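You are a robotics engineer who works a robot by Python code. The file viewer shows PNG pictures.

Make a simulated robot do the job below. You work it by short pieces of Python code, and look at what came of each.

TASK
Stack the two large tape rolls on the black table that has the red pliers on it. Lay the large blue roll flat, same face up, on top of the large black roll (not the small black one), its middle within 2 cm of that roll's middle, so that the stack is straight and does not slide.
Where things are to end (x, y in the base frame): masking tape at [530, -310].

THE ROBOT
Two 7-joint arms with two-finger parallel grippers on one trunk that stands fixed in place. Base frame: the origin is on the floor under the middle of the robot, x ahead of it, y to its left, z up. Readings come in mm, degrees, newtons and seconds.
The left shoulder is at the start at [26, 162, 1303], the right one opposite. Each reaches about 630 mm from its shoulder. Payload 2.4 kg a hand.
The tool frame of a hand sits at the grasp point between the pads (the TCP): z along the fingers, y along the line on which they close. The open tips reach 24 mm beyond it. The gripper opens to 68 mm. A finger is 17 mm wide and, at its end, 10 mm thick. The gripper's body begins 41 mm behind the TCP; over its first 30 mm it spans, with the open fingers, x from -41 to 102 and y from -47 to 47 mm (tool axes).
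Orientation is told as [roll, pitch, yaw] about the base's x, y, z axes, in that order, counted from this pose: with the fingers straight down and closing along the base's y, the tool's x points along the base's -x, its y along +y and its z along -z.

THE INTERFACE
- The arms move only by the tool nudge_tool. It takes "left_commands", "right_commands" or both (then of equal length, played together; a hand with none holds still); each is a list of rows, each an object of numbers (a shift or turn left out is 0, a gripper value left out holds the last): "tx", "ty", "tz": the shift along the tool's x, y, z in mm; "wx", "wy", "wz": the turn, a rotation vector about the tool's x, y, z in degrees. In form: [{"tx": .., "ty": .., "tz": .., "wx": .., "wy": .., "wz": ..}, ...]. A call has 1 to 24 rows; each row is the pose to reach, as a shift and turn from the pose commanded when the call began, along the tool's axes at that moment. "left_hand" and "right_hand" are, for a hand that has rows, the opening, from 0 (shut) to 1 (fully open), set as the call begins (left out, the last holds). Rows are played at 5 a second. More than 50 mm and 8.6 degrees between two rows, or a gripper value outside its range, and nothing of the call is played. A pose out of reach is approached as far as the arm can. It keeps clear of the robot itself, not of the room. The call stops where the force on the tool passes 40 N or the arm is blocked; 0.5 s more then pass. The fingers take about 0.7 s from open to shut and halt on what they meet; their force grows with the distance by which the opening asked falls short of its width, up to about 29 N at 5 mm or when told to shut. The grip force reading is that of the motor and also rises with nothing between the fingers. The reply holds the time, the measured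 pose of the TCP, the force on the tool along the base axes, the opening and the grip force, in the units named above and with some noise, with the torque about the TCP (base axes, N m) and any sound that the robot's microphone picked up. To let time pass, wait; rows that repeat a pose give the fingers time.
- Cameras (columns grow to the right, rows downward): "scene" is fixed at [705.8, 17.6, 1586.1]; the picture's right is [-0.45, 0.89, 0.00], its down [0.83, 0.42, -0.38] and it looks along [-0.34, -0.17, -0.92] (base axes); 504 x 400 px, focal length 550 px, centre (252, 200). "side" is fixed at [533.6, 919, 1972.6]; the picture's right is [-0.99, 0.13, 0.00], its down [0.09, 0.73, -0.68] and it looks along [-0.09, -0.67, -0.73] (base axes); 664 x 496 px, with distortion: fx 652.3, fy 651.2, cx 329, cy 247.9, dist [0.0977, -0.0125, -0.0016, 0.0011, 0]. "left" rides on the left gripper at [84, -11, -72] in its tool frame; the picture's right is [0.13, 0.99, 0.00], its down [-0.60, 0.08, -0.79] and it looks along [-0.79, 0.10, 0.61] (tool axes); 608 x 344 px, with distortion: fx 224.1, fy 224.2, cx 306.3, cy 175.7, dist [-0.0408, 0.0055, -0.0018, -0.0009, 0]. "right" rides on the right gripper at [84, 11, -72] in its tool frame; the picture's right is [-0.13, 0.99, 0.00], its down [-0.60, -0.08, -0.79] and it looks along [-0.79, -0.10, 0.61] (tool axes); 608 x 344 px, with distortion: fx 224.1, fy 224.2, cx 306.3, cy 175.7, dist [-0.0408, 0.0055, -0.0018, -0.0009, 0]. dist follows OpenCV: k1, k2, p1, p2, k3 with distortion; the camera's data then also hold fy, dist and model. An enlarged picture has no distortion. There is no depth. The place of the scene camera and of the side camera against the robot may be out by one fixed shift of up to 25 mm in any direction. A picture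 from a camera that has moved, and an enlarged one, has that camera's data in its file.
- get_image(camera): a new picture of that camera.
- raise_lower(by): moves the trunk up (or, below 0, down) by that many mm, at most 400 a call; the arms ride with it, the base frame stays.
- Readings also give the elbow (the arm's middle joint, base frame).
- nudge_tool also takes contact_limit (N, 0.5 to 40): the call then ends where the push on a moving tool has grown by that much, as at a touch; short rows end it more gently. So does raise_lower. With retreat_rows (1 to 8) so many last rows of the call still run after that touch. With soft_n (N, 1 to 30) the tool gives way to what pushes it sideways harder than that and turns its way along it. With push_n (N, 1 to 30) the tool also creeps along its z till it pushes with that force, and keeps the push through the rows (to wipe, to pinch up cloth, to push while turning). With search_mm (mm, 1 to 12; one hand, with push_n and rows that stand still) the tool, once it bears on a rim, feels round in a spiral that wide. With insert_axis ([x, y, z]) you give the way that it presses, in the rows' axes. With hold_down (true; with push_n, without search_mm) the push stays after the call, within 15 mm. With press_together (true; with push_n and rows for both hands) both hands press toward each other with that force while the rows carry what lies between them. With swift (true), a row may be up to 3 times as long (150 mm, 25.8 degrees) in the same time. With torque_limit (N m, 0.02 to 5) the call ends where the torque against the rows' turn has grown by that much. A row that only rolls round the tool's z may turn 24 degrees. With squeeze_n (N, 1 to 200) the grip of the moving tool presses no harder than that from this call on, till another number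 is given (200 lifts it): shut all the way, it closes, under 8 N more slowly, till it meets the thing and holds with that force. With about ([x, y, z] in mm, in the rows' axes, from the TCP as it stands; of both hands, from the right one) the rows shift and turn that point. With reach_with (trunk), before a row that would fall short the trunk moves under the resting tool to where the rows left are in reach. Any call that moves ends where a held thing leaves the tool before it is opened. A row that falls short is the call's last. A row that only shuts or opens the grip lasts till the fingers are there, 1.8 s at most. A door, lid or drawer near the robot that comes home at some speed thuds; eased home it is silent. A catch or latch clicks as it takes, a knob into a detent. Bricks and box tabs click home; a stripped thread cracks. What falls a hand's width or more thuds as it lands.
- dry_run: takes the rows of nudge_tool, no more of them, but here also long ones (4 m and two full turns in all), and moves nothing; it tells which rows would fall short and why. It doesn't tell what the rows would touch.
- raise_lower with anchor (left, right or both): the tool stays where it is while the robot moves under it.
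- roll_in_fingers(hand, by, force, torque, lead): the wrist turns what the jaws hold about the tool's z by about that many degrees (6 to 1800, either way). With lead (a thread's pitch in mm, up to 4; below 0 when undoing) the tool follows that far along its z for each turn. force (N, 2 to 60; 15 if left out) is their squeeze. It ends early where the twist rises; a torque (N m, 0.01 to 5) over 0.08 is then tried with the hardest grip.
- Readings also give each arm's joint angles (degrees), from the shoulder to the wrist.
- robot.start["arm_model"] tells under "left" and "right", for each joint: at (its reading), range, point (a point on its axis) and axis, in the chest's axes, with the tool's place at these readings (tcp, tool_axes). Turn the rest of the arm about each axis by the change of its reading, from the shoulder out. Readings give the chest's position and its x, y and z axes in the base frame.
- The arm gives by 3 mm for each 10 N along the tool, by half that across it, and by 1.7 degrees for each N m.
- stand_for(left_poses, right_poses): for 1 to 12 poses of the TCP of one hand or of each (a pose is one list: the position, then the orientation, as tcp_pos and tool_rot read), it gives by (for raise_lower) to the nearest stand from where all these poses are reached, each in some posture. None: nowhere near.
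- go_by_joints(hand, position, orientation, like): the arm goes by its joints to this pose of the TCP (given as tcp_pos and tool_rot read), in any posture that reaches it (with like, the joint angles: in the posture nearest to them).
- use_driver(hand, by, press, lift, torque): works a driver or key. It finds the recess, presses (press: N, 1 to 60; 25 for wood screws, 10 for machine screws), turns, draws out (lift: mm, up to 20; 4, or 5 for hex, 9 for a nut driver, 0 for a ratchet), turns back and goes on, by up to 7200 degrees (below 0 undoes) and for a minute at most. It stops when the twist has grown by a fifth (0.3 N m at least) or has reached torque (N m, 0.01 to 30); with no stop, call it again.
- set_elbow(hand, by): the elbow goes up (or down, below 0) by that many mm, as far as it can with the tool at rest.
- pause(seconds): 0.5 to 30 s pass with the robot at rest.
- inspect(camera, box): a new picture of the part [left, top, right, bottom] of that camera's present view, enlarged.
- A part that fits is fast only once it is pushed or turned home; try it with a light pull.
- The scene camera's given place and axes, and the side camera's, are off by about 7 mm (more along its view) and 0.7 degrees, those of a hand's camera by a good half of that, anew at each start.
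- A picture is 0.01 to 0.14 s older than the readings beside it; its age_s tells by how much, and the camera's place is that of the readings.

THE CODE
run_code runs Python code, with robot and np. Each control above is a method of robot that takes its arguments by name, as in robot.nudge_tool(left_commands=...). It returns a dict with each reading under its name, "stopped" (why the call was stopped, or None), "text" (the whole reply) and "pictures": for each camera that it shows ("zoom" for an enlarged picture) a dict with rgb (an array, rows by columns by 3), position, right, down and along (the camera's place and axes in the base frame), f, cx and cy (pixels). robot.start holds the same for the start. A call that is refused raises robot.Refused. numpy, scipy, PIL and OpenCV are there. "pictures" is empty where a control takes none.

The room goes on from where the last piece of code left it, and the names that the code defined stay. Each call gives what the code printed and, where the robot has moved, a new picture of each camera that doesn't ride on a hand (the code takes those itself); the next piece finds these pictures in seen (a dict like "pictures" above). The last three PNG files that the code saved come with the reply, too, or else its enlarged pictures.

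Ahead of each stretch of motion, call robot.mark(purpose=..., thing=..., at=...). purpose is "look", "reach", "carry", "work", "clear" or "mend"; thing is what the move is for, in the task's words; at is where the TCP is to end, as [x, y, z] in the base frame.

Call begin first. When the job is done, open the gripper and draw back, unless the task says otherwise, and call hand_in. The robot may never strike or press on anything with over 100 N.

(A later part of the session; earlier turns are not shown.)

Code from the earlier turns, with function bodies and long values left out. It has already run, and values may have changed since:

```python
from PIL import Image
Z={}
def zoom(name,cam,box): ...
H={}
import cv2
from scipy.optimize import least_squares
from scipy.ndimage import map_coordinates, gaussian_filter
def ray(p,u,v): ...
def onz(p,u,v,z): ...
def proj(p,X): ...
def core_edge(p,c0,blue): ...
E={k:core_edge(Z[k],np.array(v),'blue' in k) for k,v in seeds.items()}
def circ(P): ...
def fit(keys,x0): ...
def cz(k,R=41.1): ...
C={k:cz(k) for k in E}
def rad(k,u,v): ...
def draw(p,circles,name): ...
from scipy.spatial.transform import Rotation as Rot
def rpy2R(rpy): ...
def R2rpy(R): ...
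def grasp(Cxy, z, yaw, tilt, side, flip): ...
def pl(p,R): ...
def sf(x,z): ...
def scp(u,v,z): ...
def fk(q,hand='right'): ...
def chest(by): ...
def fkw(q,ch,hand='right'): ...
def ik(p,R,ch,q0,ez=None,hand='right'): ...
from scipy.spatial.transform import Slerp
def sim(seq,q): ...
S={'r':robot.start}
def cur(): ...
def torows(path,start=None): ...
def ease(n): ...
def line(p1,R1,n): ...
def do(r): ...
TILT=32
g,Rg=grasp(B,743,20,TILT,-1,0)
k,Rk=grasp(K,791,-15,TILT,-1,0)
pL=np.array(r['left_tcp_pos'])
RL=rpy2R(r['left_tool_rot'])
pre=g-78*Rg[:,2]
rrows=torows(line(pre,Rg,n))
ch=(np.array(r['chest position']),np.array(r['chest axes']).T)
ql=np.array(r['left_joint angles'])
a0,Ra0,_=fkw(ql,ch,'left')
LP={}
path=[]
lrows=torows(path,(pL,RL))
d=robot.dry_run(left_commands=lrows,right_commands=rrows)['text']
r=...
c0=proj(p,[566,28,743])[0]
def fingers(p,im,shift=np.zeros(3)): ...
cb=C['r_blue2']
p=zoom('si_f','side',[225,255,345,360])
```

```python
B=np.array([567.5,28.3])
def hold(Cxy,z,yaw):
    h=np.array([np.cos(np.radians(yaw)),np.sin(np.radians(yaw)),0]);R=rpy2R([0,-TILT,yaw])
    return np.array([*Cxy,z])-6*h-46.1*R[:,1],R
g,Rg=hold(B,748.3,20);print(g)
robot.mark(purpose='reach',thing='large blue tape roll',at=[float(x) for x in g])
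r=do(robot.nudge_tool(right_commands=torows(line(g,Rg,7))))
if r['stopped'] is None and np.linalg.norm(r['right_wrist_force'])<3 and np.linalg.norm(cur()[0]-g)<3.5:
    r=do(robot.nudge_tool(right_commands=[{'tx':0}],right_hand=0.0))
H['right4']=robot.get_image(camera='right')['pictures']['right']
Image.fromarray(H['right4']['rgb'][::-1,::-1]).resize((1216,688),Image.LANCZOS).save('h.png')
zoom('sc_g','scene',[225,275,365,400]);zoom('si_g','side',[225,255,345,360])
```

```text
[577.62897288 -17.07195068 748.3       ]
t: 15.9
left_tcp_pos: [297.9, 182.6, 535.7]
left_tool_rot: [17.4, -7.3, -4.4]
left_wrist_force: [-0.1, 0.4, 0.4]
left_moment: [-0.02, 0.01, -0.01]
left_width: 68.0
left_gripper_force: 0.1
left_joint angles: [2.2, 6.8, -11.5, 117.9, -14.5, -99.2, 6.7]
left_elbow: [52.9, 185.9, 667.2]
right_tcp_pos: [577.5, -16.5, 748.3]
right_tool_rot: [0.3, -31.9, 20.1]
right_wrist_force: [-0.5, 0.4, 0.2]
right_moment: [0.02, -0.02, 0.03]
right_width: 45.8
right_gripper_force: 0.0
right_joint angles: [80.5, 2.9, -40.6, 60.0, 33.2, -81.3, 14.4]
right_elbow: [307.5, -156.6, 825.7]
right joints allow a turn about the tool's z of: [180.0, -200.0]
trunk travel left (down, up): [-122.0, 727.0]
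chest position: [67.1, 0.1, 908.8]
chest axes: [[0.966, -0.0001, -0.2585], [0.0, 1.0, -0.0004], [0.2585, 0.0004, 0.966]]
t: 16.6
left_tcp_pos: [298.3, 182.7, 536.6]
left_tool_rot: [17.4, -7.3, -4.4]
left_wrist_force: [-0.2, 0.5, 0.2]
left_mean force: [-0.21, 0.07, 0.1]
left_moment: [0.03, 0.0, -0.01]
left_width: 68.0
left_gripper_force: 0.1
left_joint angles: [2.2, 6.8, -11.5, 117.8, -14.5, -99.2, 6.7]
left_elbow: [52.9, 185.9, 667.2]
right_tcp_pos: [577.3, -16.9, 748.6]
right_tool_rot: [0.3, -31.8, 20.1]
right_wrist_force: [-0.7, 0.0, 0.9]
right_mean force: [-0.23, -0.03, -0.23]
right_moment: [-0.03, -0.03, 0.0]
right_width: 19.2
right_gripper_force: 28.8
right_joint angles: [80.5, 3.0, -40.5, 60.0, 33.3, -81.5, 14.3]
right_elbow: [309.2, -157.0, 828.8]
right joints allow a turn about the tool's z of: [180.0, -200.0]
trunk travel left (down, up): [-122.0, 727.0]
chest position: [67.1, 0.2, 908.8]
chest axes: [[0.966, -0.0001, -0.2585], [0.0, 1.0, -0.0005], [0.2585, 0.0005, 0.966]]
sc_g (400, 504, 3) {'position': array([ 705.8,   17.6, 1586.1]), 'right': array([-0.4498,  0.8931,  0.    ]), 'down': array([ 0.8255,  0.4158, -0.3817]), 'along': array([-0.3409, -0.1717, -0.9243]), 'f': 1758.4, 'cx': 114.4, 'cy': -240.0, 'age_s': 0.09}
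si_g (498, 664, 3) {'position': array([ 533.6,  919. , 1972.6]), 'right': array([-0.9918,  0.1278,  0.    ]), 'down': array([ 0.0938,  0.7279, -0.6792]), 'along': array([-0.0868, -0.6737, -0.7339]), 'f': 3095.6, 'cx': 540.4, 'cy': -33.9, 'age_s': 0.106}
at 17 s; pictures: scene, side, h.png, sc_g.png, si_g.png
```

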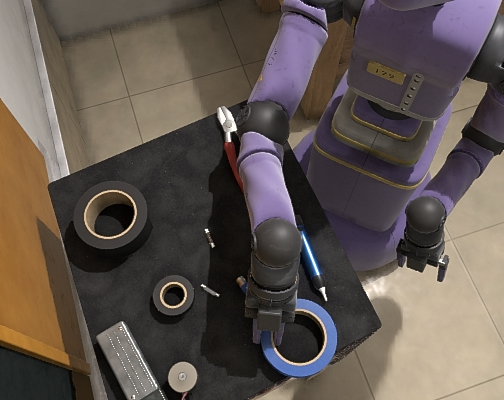

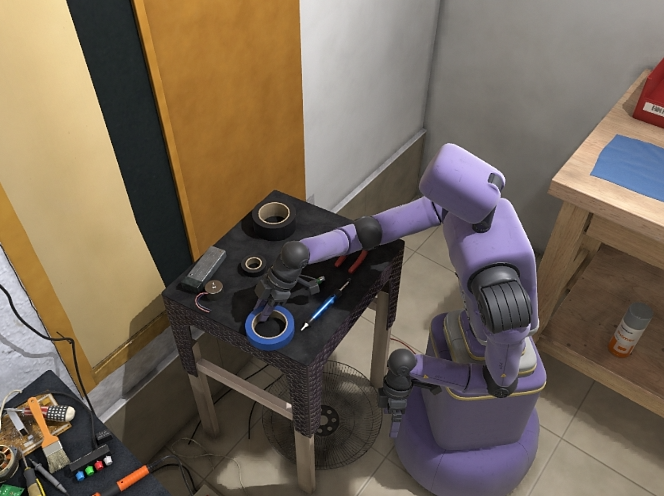

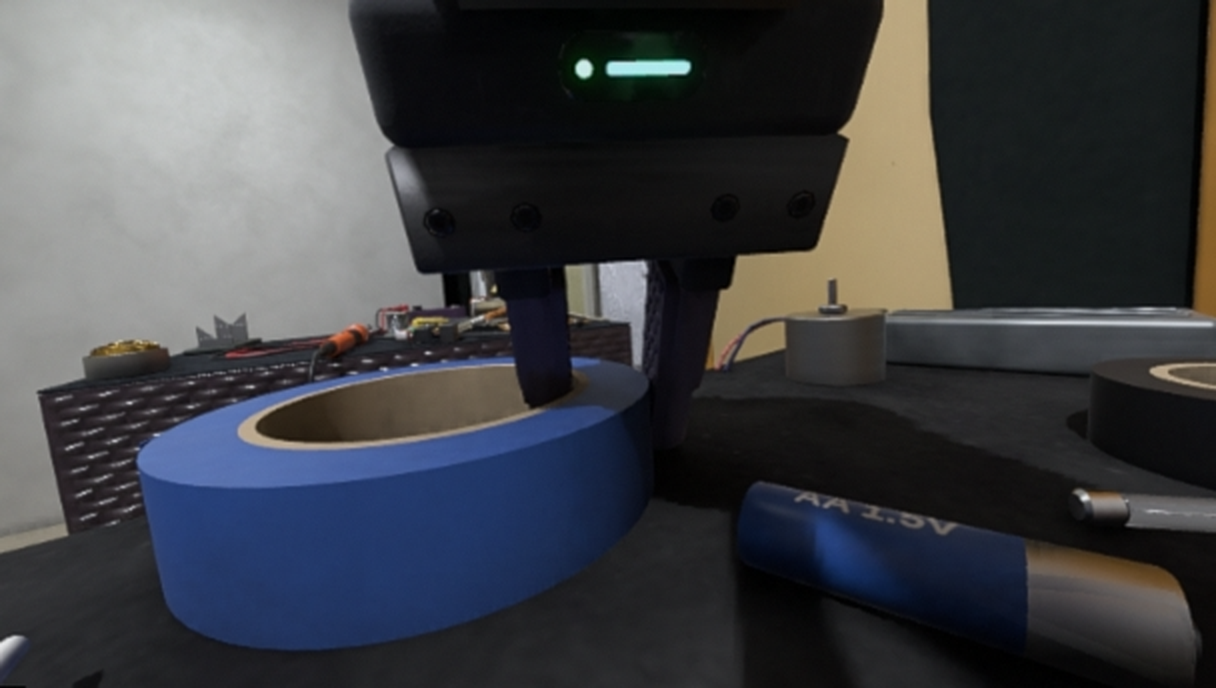

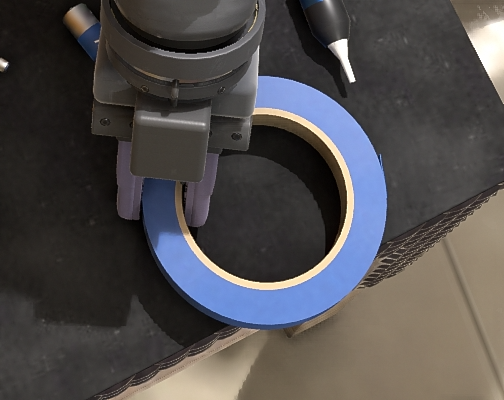

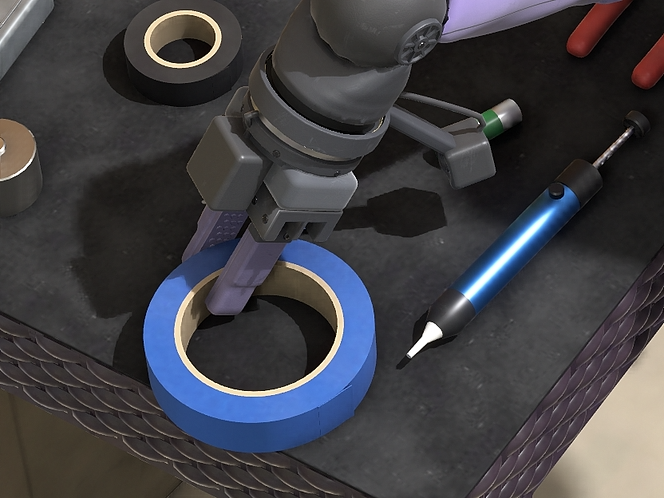

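```python
G0=cur()
K=np.array([532.,-317.])
hov,Rk=hold(K,815,-15)
p0,Ra=cur()
Rk=Rot.from_euler('z',-35,degrees=True).as_matrix()@Ra
cp=np.array([p0,p0+[0,0,95],p0+[-10,-60,95],hov+[10,70,35],hov])
from math import comb
tt=np.linspace(0,1,400);cv=sum(comb(4,i)*(tt**i*(1-tt)**(4-i))[:,None]*cp[i] for i in range(5))
sl_=np.r_[0,np.cumsum(np.linalg.norm(np.diff(cv,axis=0),axis=1))]
sl=Slerp([0,1],Rot.from_matrix([Ra,Rk]));path=[]
for s in ease(19):
    p_=np.array([np.interp(s*sl_[-1],sl_,cv[:,j]) for j in range(3)])
    path.append((p_,sl(np.clip((p_[1]-p0[1])/(hov[1]-p0[1]),0,1)).as_matrix()))
print(np.round([p_ for p_,_ in path]).tolist())
rows=torows(path);d=robot.dry_run(right_commands=rows)['text'];print(d)
if 'every row' in d:
    robot.mark(purpose='carry',thing='large blue tape roll',at=[float(x) for x in hov])
    r=do(robot.nudge_tool(right_commands=rows))
    H['right5']=robot.get_image(camera='right')['pictures']['right']
    Image.fromarray(H['right5']['rgb'][::-1,::-1]).resize((1216,688),Image.LANCZOS).save('h.png')
    zoom('sc_h','scene',[40,150,165,275]);zoom('si_h','side',[220,167,330,249])
```

```text
[[577.0, -17.0, 751.0], [577.0, -17.0, 759.0], [577.0, -19.0, 773.0], [576.0, -24.0, 790.0], [574.0, -37.0, 808.0], [570.0, -59.0, 822.0], [565.0, -86.0, 831.0], [559.0, -116.0, 836.0], [553.0, -148.0, 839.0], [546.0, -181.0, 840.0], [540.0, -213.0, 839.0], [535.0, -244.0, 838.0], [529.0, -273.0, 835.0], [525.0, -298.0, 832.0], [521.0, -320.0, 828.0], [518.0, -338.0, 823.0], [516.0, -350.0, 819.0], [515.0, -358.0, 816.0], [514.0, -360.0, 815.0]]
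every row is in reach
t: 21.6
left_tcp_pos: [297.6, 182.7, 536.2]
left_tool_rot: [17.5, -7.3, -4.4]
left_wrist_force: [-0.2, -0.9, 0.7]
left_moment: [-0.01, 0.01, -0.01]
left_width: 68.0
left_gripper_force: 0.0
left_joint angles: [2.2, 6.8, -11.5, 118.0, -14.5, -99.3, 6.6]
left_elbow: [57.9, 187.3, 664.0]
right_tcp_pos: [513.0, -358.5, 813.3]
right_tool_rot: [0.2, -32.0, -14.7]
right_wrist_force: [0.0, 0.2, -1.2]
right_moment: [-0.05, 0.03, -0.01]
right_width: 19.2
right_gripper_force: 29.1
right_joint angles: [72.0, 46.6, -16.5, 79.8, 41.5, -97.2, 15.3]
right_elbow: [238.8, -329.9, 833.4]
right joints allow a turn about the tool's z of: [220.0, -200.0]
trunk travel left (down, up): [-122.0, 727.0]
chest position: [67.1, -1.8, 908.4]
chest axes: [[0.9659, 0.0004, -0.2589], [0.0, 1.0, 0.0014], [0.2589, -0.0014, 0.9659]]
sc_h (400, 504, 3) {'position': array([ 705.8,   17.6, 1586.1]), 'right': array([-0.4498,  0.8931,  0.    ]), 'down': array([ 0.8255,  0.4158, -0.3817]), 'along': array([-0.3409, -0.1717, -0.9243]), 'f': 1758.4, 'cx': 730.4, 'cy': 160.0, 'age_s': 0.102}
si_h (498, 664, 3) {'position': array([ 533.6,  919. , 1972.6]), 'right': array([-0.9918,  0.1278,  0.    ]), 'down': array([ 0.0938,  0.7279, -0.6792]), 'along': array([-0.0868, -0.6737, -0.7339]), 'f': 3945.9, 'cx': 657.7, 'cy': 490.2, 'age_s': 0.085}
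at 22 s; pictures: scene, side, h.png, sc_h.png, si_h.png
```

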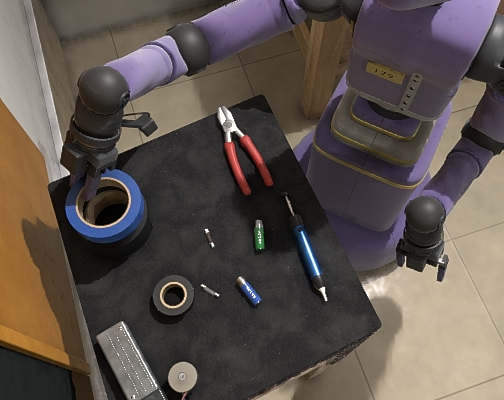

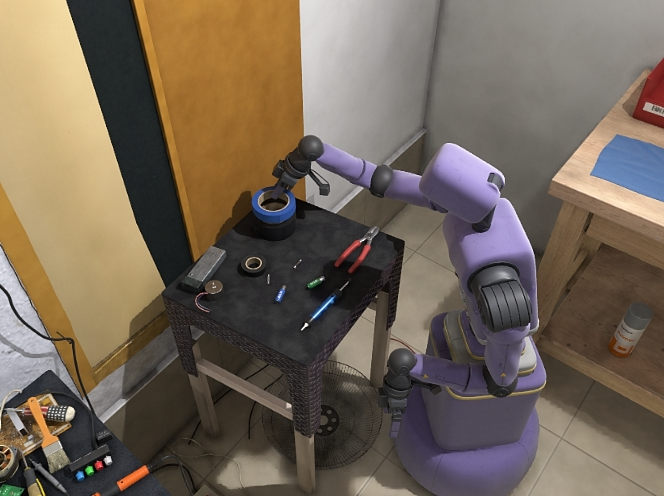

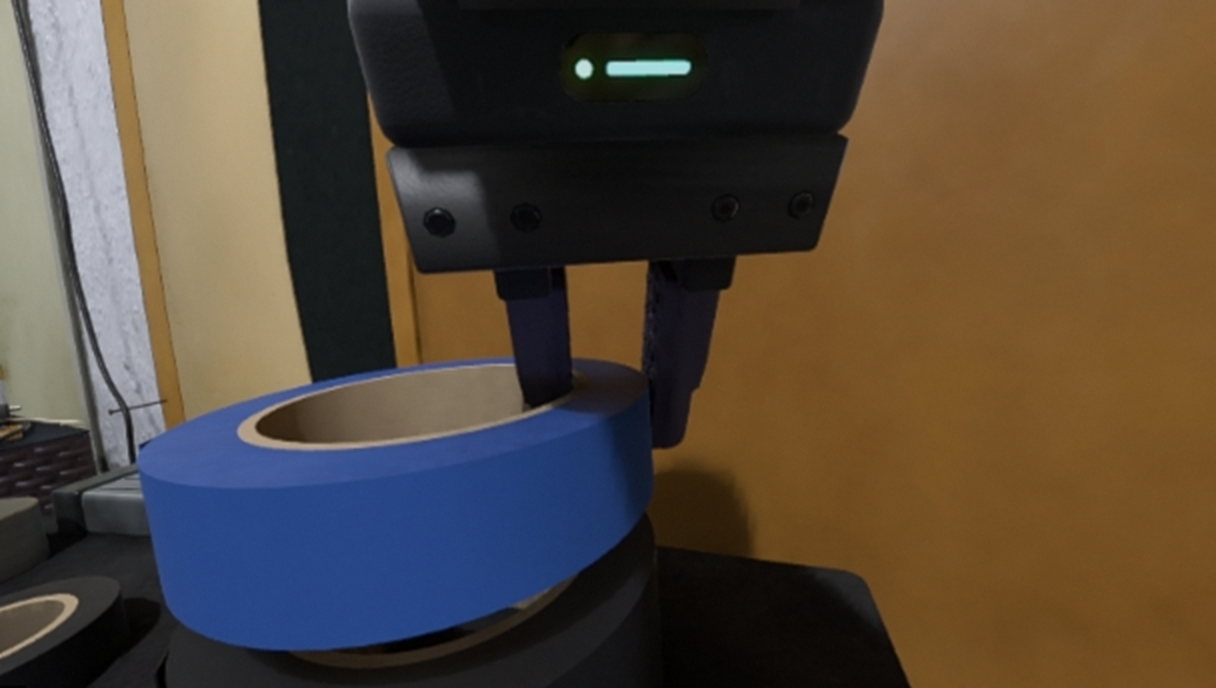

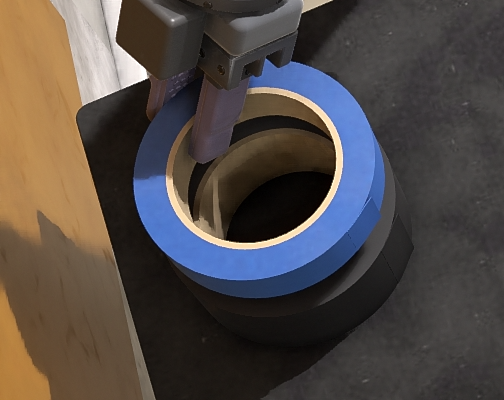

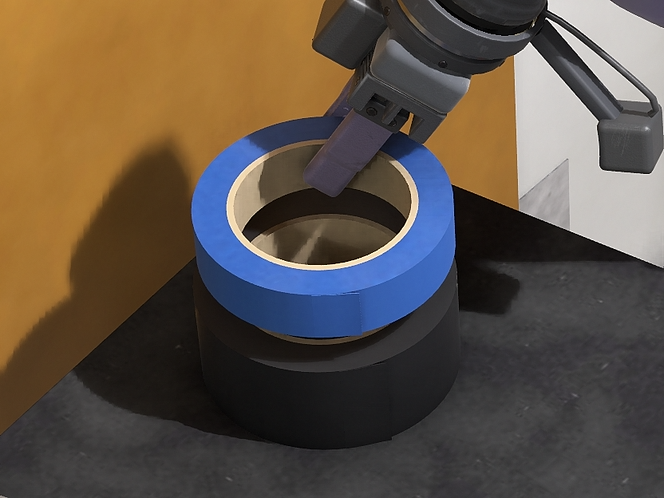

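```python
def core_pts(p,c):
    rgb=p['rgb'].astype(float);s=rgb[...,2]-rgb[...,0];out=[]
    for a in np.linspace(0,2*np.pi,120,endpoint=False):
        rr=np.linspace(34,50,81)
        uv=proj(p,np.c_[c[0]+rr*np.cos(a),c[1]+rr*np.sin(a),np.full_like(rr,c[2])])
        v=map_coordinates(s,[uv[:,1]-.5,uv[:,0]-.5],order=1)
        for i in range(72,7,-1):
            if v[i]<20<=v[i+1] and v[i-6]<-20 and v[i+7]>45: out.append(uv[i]);break
    return np.array(out)
def rel(ks,dz0):
    refs={'sc':C['sc_black'],'si':C['si_black']}
    pts={k:core_pts(Z[k],refs[k[:2]]+[0,0,dz0]) for k in ks}
    for k in ks:
        ref=refs[k[:2]];c=circ(onz(Z[k],pts[k][:,0],pts[k][:,1],ref[2]+dz0));print(k,len(pts[k]),np.round([c[0]-ref[0],c[1]-ref[1],c[2],c[3]],2))
    def f(x):
        o=[]
        for k in ks:
            c=refs[k[:2]]+x;P=onz(Z[k],pts[k][:,0],pts[k][:,1],c[2]);o.append(np.hypot(*(P[:,:2]-c[:2]).T)-41.2)
        return np.concatenate(o)
    s=least_squares(f,[0,0,dz0],loss='soft_l1');print('offset',np.round(s.x,1),np.std(s.fun).round(2));return s.x
o=rel(['sc_h','si_h'],41)
```

```text
sc_h 94 [-2.55 -2.91 41.41  0.12]
si_h 94 [-1.84 -3.99 41.35  0.09]
offset [-1.9 -1.8 43. ] 0.16
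at 22 s; pictures: none, as the robot has not moved
```

```python
p0,Rc=cur()
path=[(p0+[2.1*s,2.1*s,-dz],Rc) for s,dz in [(.35,4),(.75,8.5),(1,12.5),(1,15),(1,16.5),(1,17.7),(1,18.7),(1,19.7),(1,20.7),(1,21.7)]]
robot.mark(purpose='carry',thing='large blue tape roll',at=[float(x) for x in p0+[2.1,2.1,-18]])
r=do(robot.nudge_tool(right_commands=torows(path),contact_limit=3))
H['right6']=robot.get_image(camera='right')['pictures']['right']
Image.fromarray(H['right6']['rgb'][::-1,::-1]).resize((1216,688),Image.LANCZOS).save('h.png')
zoom('sc_p','scene',[40,150,165,275]);zoom('si_p','side',[220,167,330,249])
o=rel(['sc_p','si_p'],24)
```

```text
t: 23.9
left_tcp_pos: [297.6, 182.7, 536.2]
left_tool_rot: [17.5, -7.3, -4.4]
left_wrist_force: [0.6, 0.0, -0.3]
left_moment: [-0.02, -0.01, 0.0]
left_width: 68.0
left_gripper_force: 0.0
left_joint angles: [2.3, 6.8, -11.5, 117.9, -14.5, -99.3, 6.6]
left_elbow: [58.9, 183.4, 664.6]
right_tcp_pos: [514.5, -358.3, 796.2]
right_tool_rot: [0.3, -31.9, -14.8]
right_wrist_force: [0.6, -0.3, 0.9]
right_moment: [0.01, 0.03, -0.02]
right_width: 19.2
right_gripper_force: 28.7
right_joint angles: [68.8, 46.4, -16.2, 80.2, 41.2, -94.7, 15.8]
right_elbow: [232.0, -330.1, 826.6]
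right joints allow a turn about the tool's z of: [220.0, -200.0]
trunk travel left (down, up): [-122.0, 728.0]
chest position: [66.9, -1.6, 908.4]
chest axes: [[0.966, 0.0004, -0.2587], [0.0, 1.0, 0.0012], [0.2587, -0.0012, 0.966]]
stopped in row 9 (right hand): the force on the tool changed by as much as was asked; the commanded pose now lies on the row's line, as far along as the tool got
sc_p (400, 504, 3) {'position': array([ 705.8,   17.6, 1586.1]), 'right': array([-0.4498,  0.8931,  0.    ]), 'down': array([ 0.8255,  0.4158, -0.3817]), 'along': array([-0.3409, -0.1717, -0.9243]), 'f': 1758.4, 'cx': 730.4, 'cy': 160.0, 'age_s': 0.093}
si_p (498, 664, 3) {'position': array([ 533.6,  919. , 1972.6]), 'right': array([-0.9918,  0.1278,  0.    ]), 'down': array([ 0.0938,  0.7279, -0.6792]), 'along': array([-0.0868, -0.6737, -0.7339]), 'f': 3945.9, 'cx': 657.7, 'cy': 490.2, 'age_s': 0.075}
sc_p 93 [-0.6  -0.65 41.38  0.11]
si_p 93 [-0.19 -1.45 41.32  0.09]
offset [-0.2  0.1 25.5] 0.12
at 24 s; pictures: scene, side, h.png, sc_p.png, si_p.png
```

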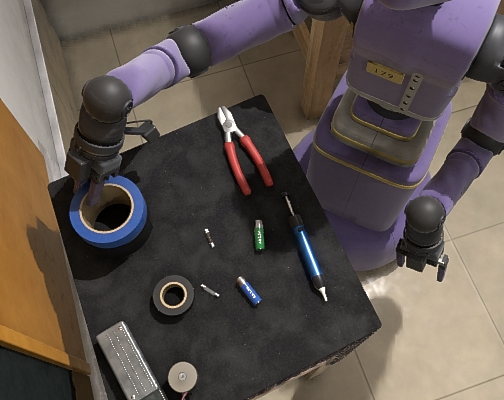

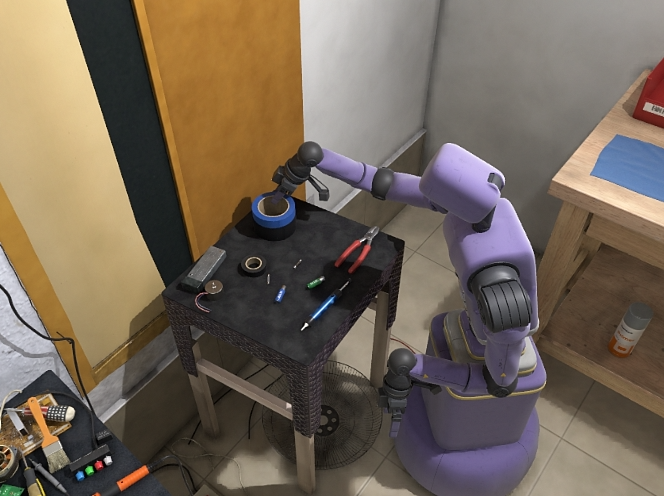

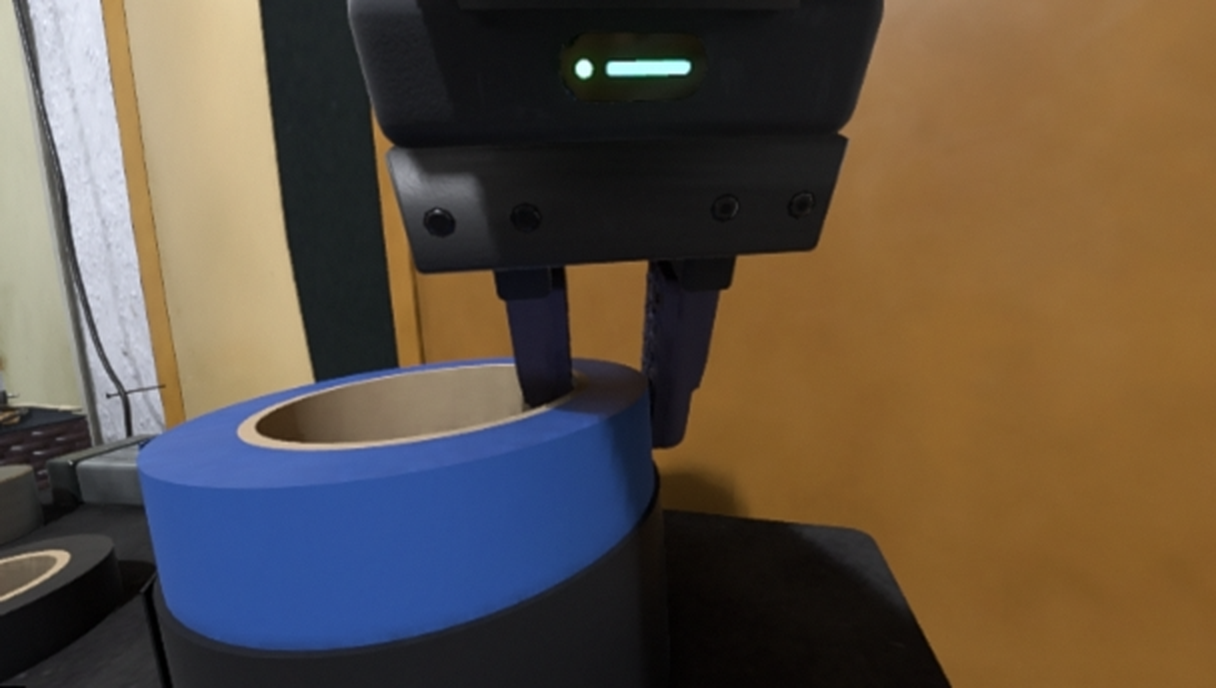

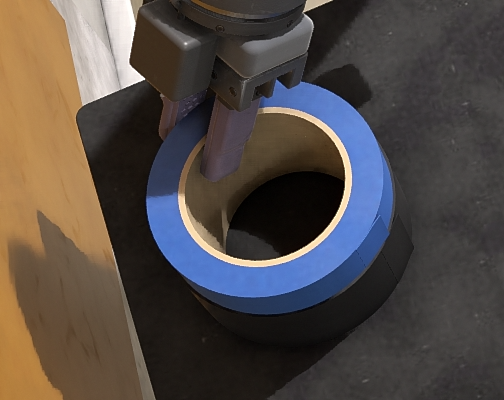

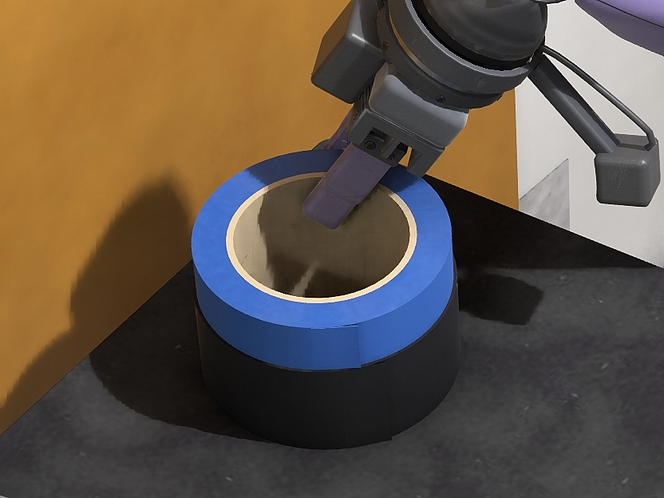

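```python
p0,Rc=cur();h=np.array([np.cos(np.radians(-15)),np.sin(np.radians(-15)),0])
sl=Slerp([0,1],Rot.from_matrix([Rc,rpy2R([0,-42,-15])]))
path=[(p0+np.array([0,0,105*s])-h*(35*s*s),sl(min(s*s,1)).as_matrix()) for s in ease(7)]
rows=torows(path);d=robot.dry_run(right_commands=rows)['text'];print(d)
if 'every row' in d:
    robot.mark(purpose='clear',thing='large blue tape roll',at=[float(x) for x in path[-1][0]])
    r=robot.nudge_tool(right_commands=[{'tx':0}],right_hand=0.72);S['r']=r;print(r['right_width'],r['right_wrist_force'],r['stopped'])
    if r['right_width']>40:
        r=do(robot.nudge_tool(right_commands=rows))
    zoom('sc_e','scene',[40,150,165,275]);zoom('si_e','side',[220,167,330,249]);zoom('si_all2','side',[160,130,420,390])
    o=rel(['sc_e','si_e'],25)
```

```text
every row is in reach
49.1 [0.3, 0.5, -0.4] None
t: 26.6
left_tcp_pos: [297.7, 182.7, 536.2]
left_tool_rot: [17.5, -7.3, -4.4]
left_wrist_force: [0.4, 0.3, -0.4]
left_moment: [0.0, 0.01, -0.01]
left_width: 68.0
left_gripper_force: 0.0
left_joint angles: [2.3, 6.8, -11.5, 117.9, -14.5, -99.3, 6.6]
left_elbow: [58.9, 183.4, 664.6]
right_tcp_pos: [480.2, -345.8, 900.3]
right_tool_rot: [-0.2, -42.1, -15.0]
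right_wrist_force: [0.2, 0.0, -0.2]
right_moment: [-0.02, -0.01, -0.04]
right_width: 49.1
right_gripper_force: 0.1
right_joint angles: [76.3, 50.4, -11.7, 95.9, 43.1, -106.6, 20.8]
right_elbow: [230.7, -340.5, 850.5]
right joints allow a turn about the tool's z of: [160.0, -200.0]
trunk travel left (down, up): [-122.0, 728.0]
chest position: [66.8, -1.7, 908.4]
chest axes: [[0.966, 0.0003, -0.2586], [0.0, 1.0, 0.0013], [0.2586, -0.0013, 0.966]]
sc_e (400, 504, 3) {'position': array([ 705.8,   17.6, 1586.1]), 'right': array([-0.4498,  0.8931,  0.    ]), 'down': array([ 0.8255,  0.4158, -0.3817]), 'along': array([-0.3409, -0.1717, -0.9243]), 'f': 1758.4, 'cx': 730.4, 'cy': 160.0, 'age_s': 0.098}
si_e (498, 664, 3) {'position': array([ 533.6,  919. , 1972.6]), 'right': array([-0.9918,  0.1278,  0.    ]), 'down': array([ 0.0938,  0.7279, -0.6792]), 'along': array([-0.0868, -0.6737, -0.7339]), 'f': 3945.9, 'cx': 657.7, 'cy': 490.2, 'age_s': 0.081}
si_all2 (498, 664, 3) {'position': array([ 533.6,  919. , 1972.6]), 'right': array([-0.9918,  0.1278,  0.    ]), 'down': array([ 0.0938,  0.7279, -0.6792]), 'along': array([-0.0868, -0.6737, -0.7339]), 'f': 1252.2, 'cx': 406.1, 'cy': 225.7, 'age_s': 0.081}
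sc_e 100 [-1.000e-02  4.700e-01  4.129e+01  1.200e-01]
si_e 100 [ 0.19  0.4  41.28  0.11]
offset [ 0.1  0.7 25.3] 0.13
at 27 s; pictures: scene, side, sc_e.png, si_e.png, si_all2.png
```

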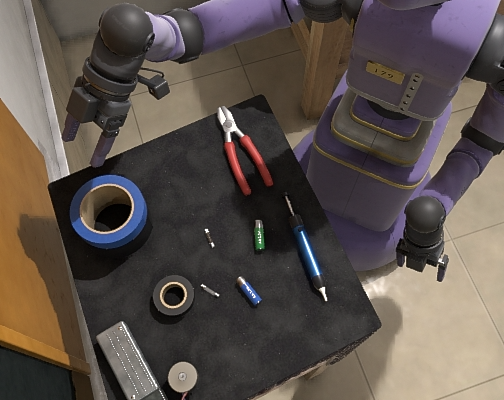

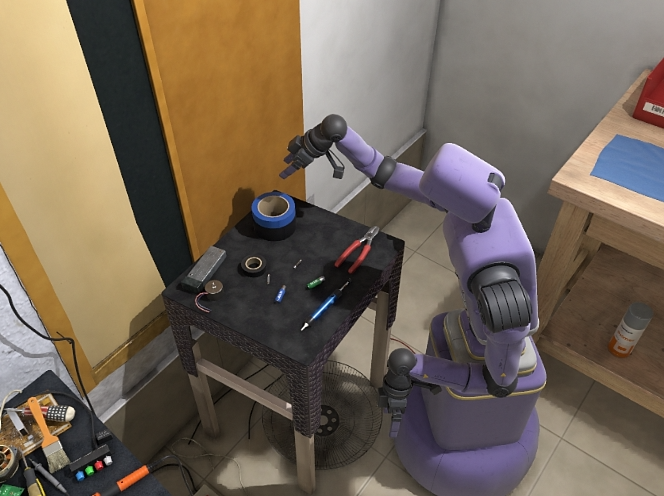

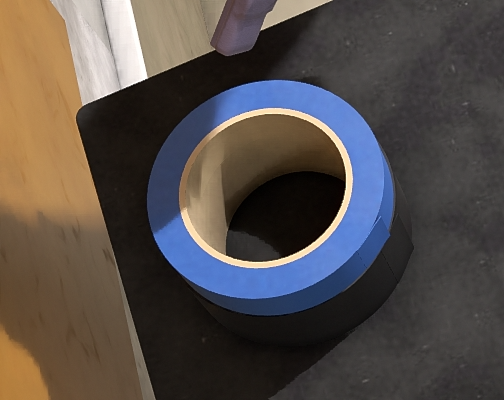

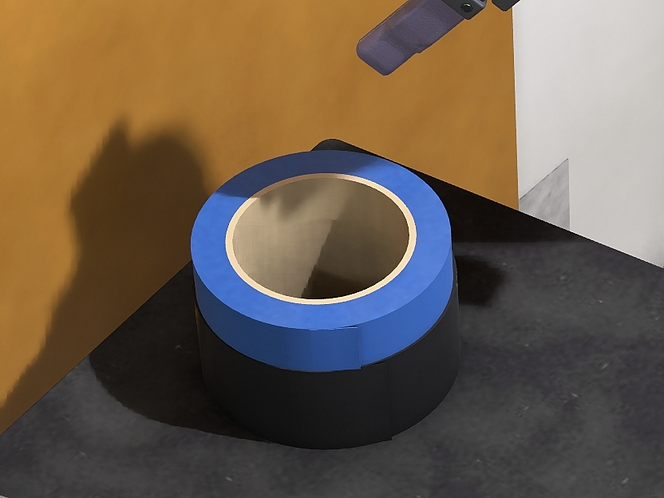

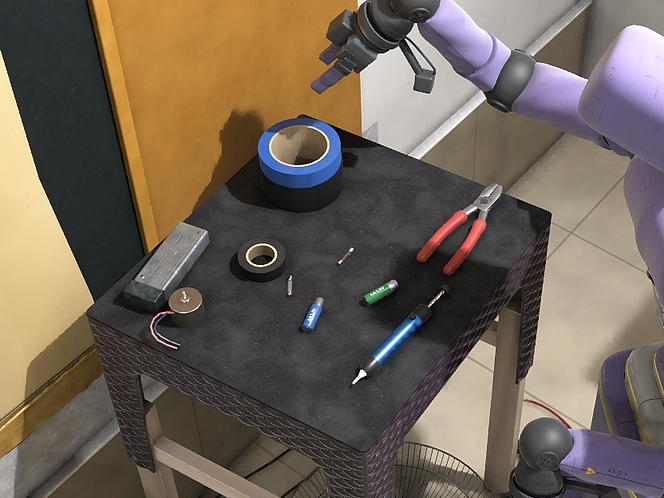

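Request:
hand_in()

```text
Handed in.
```

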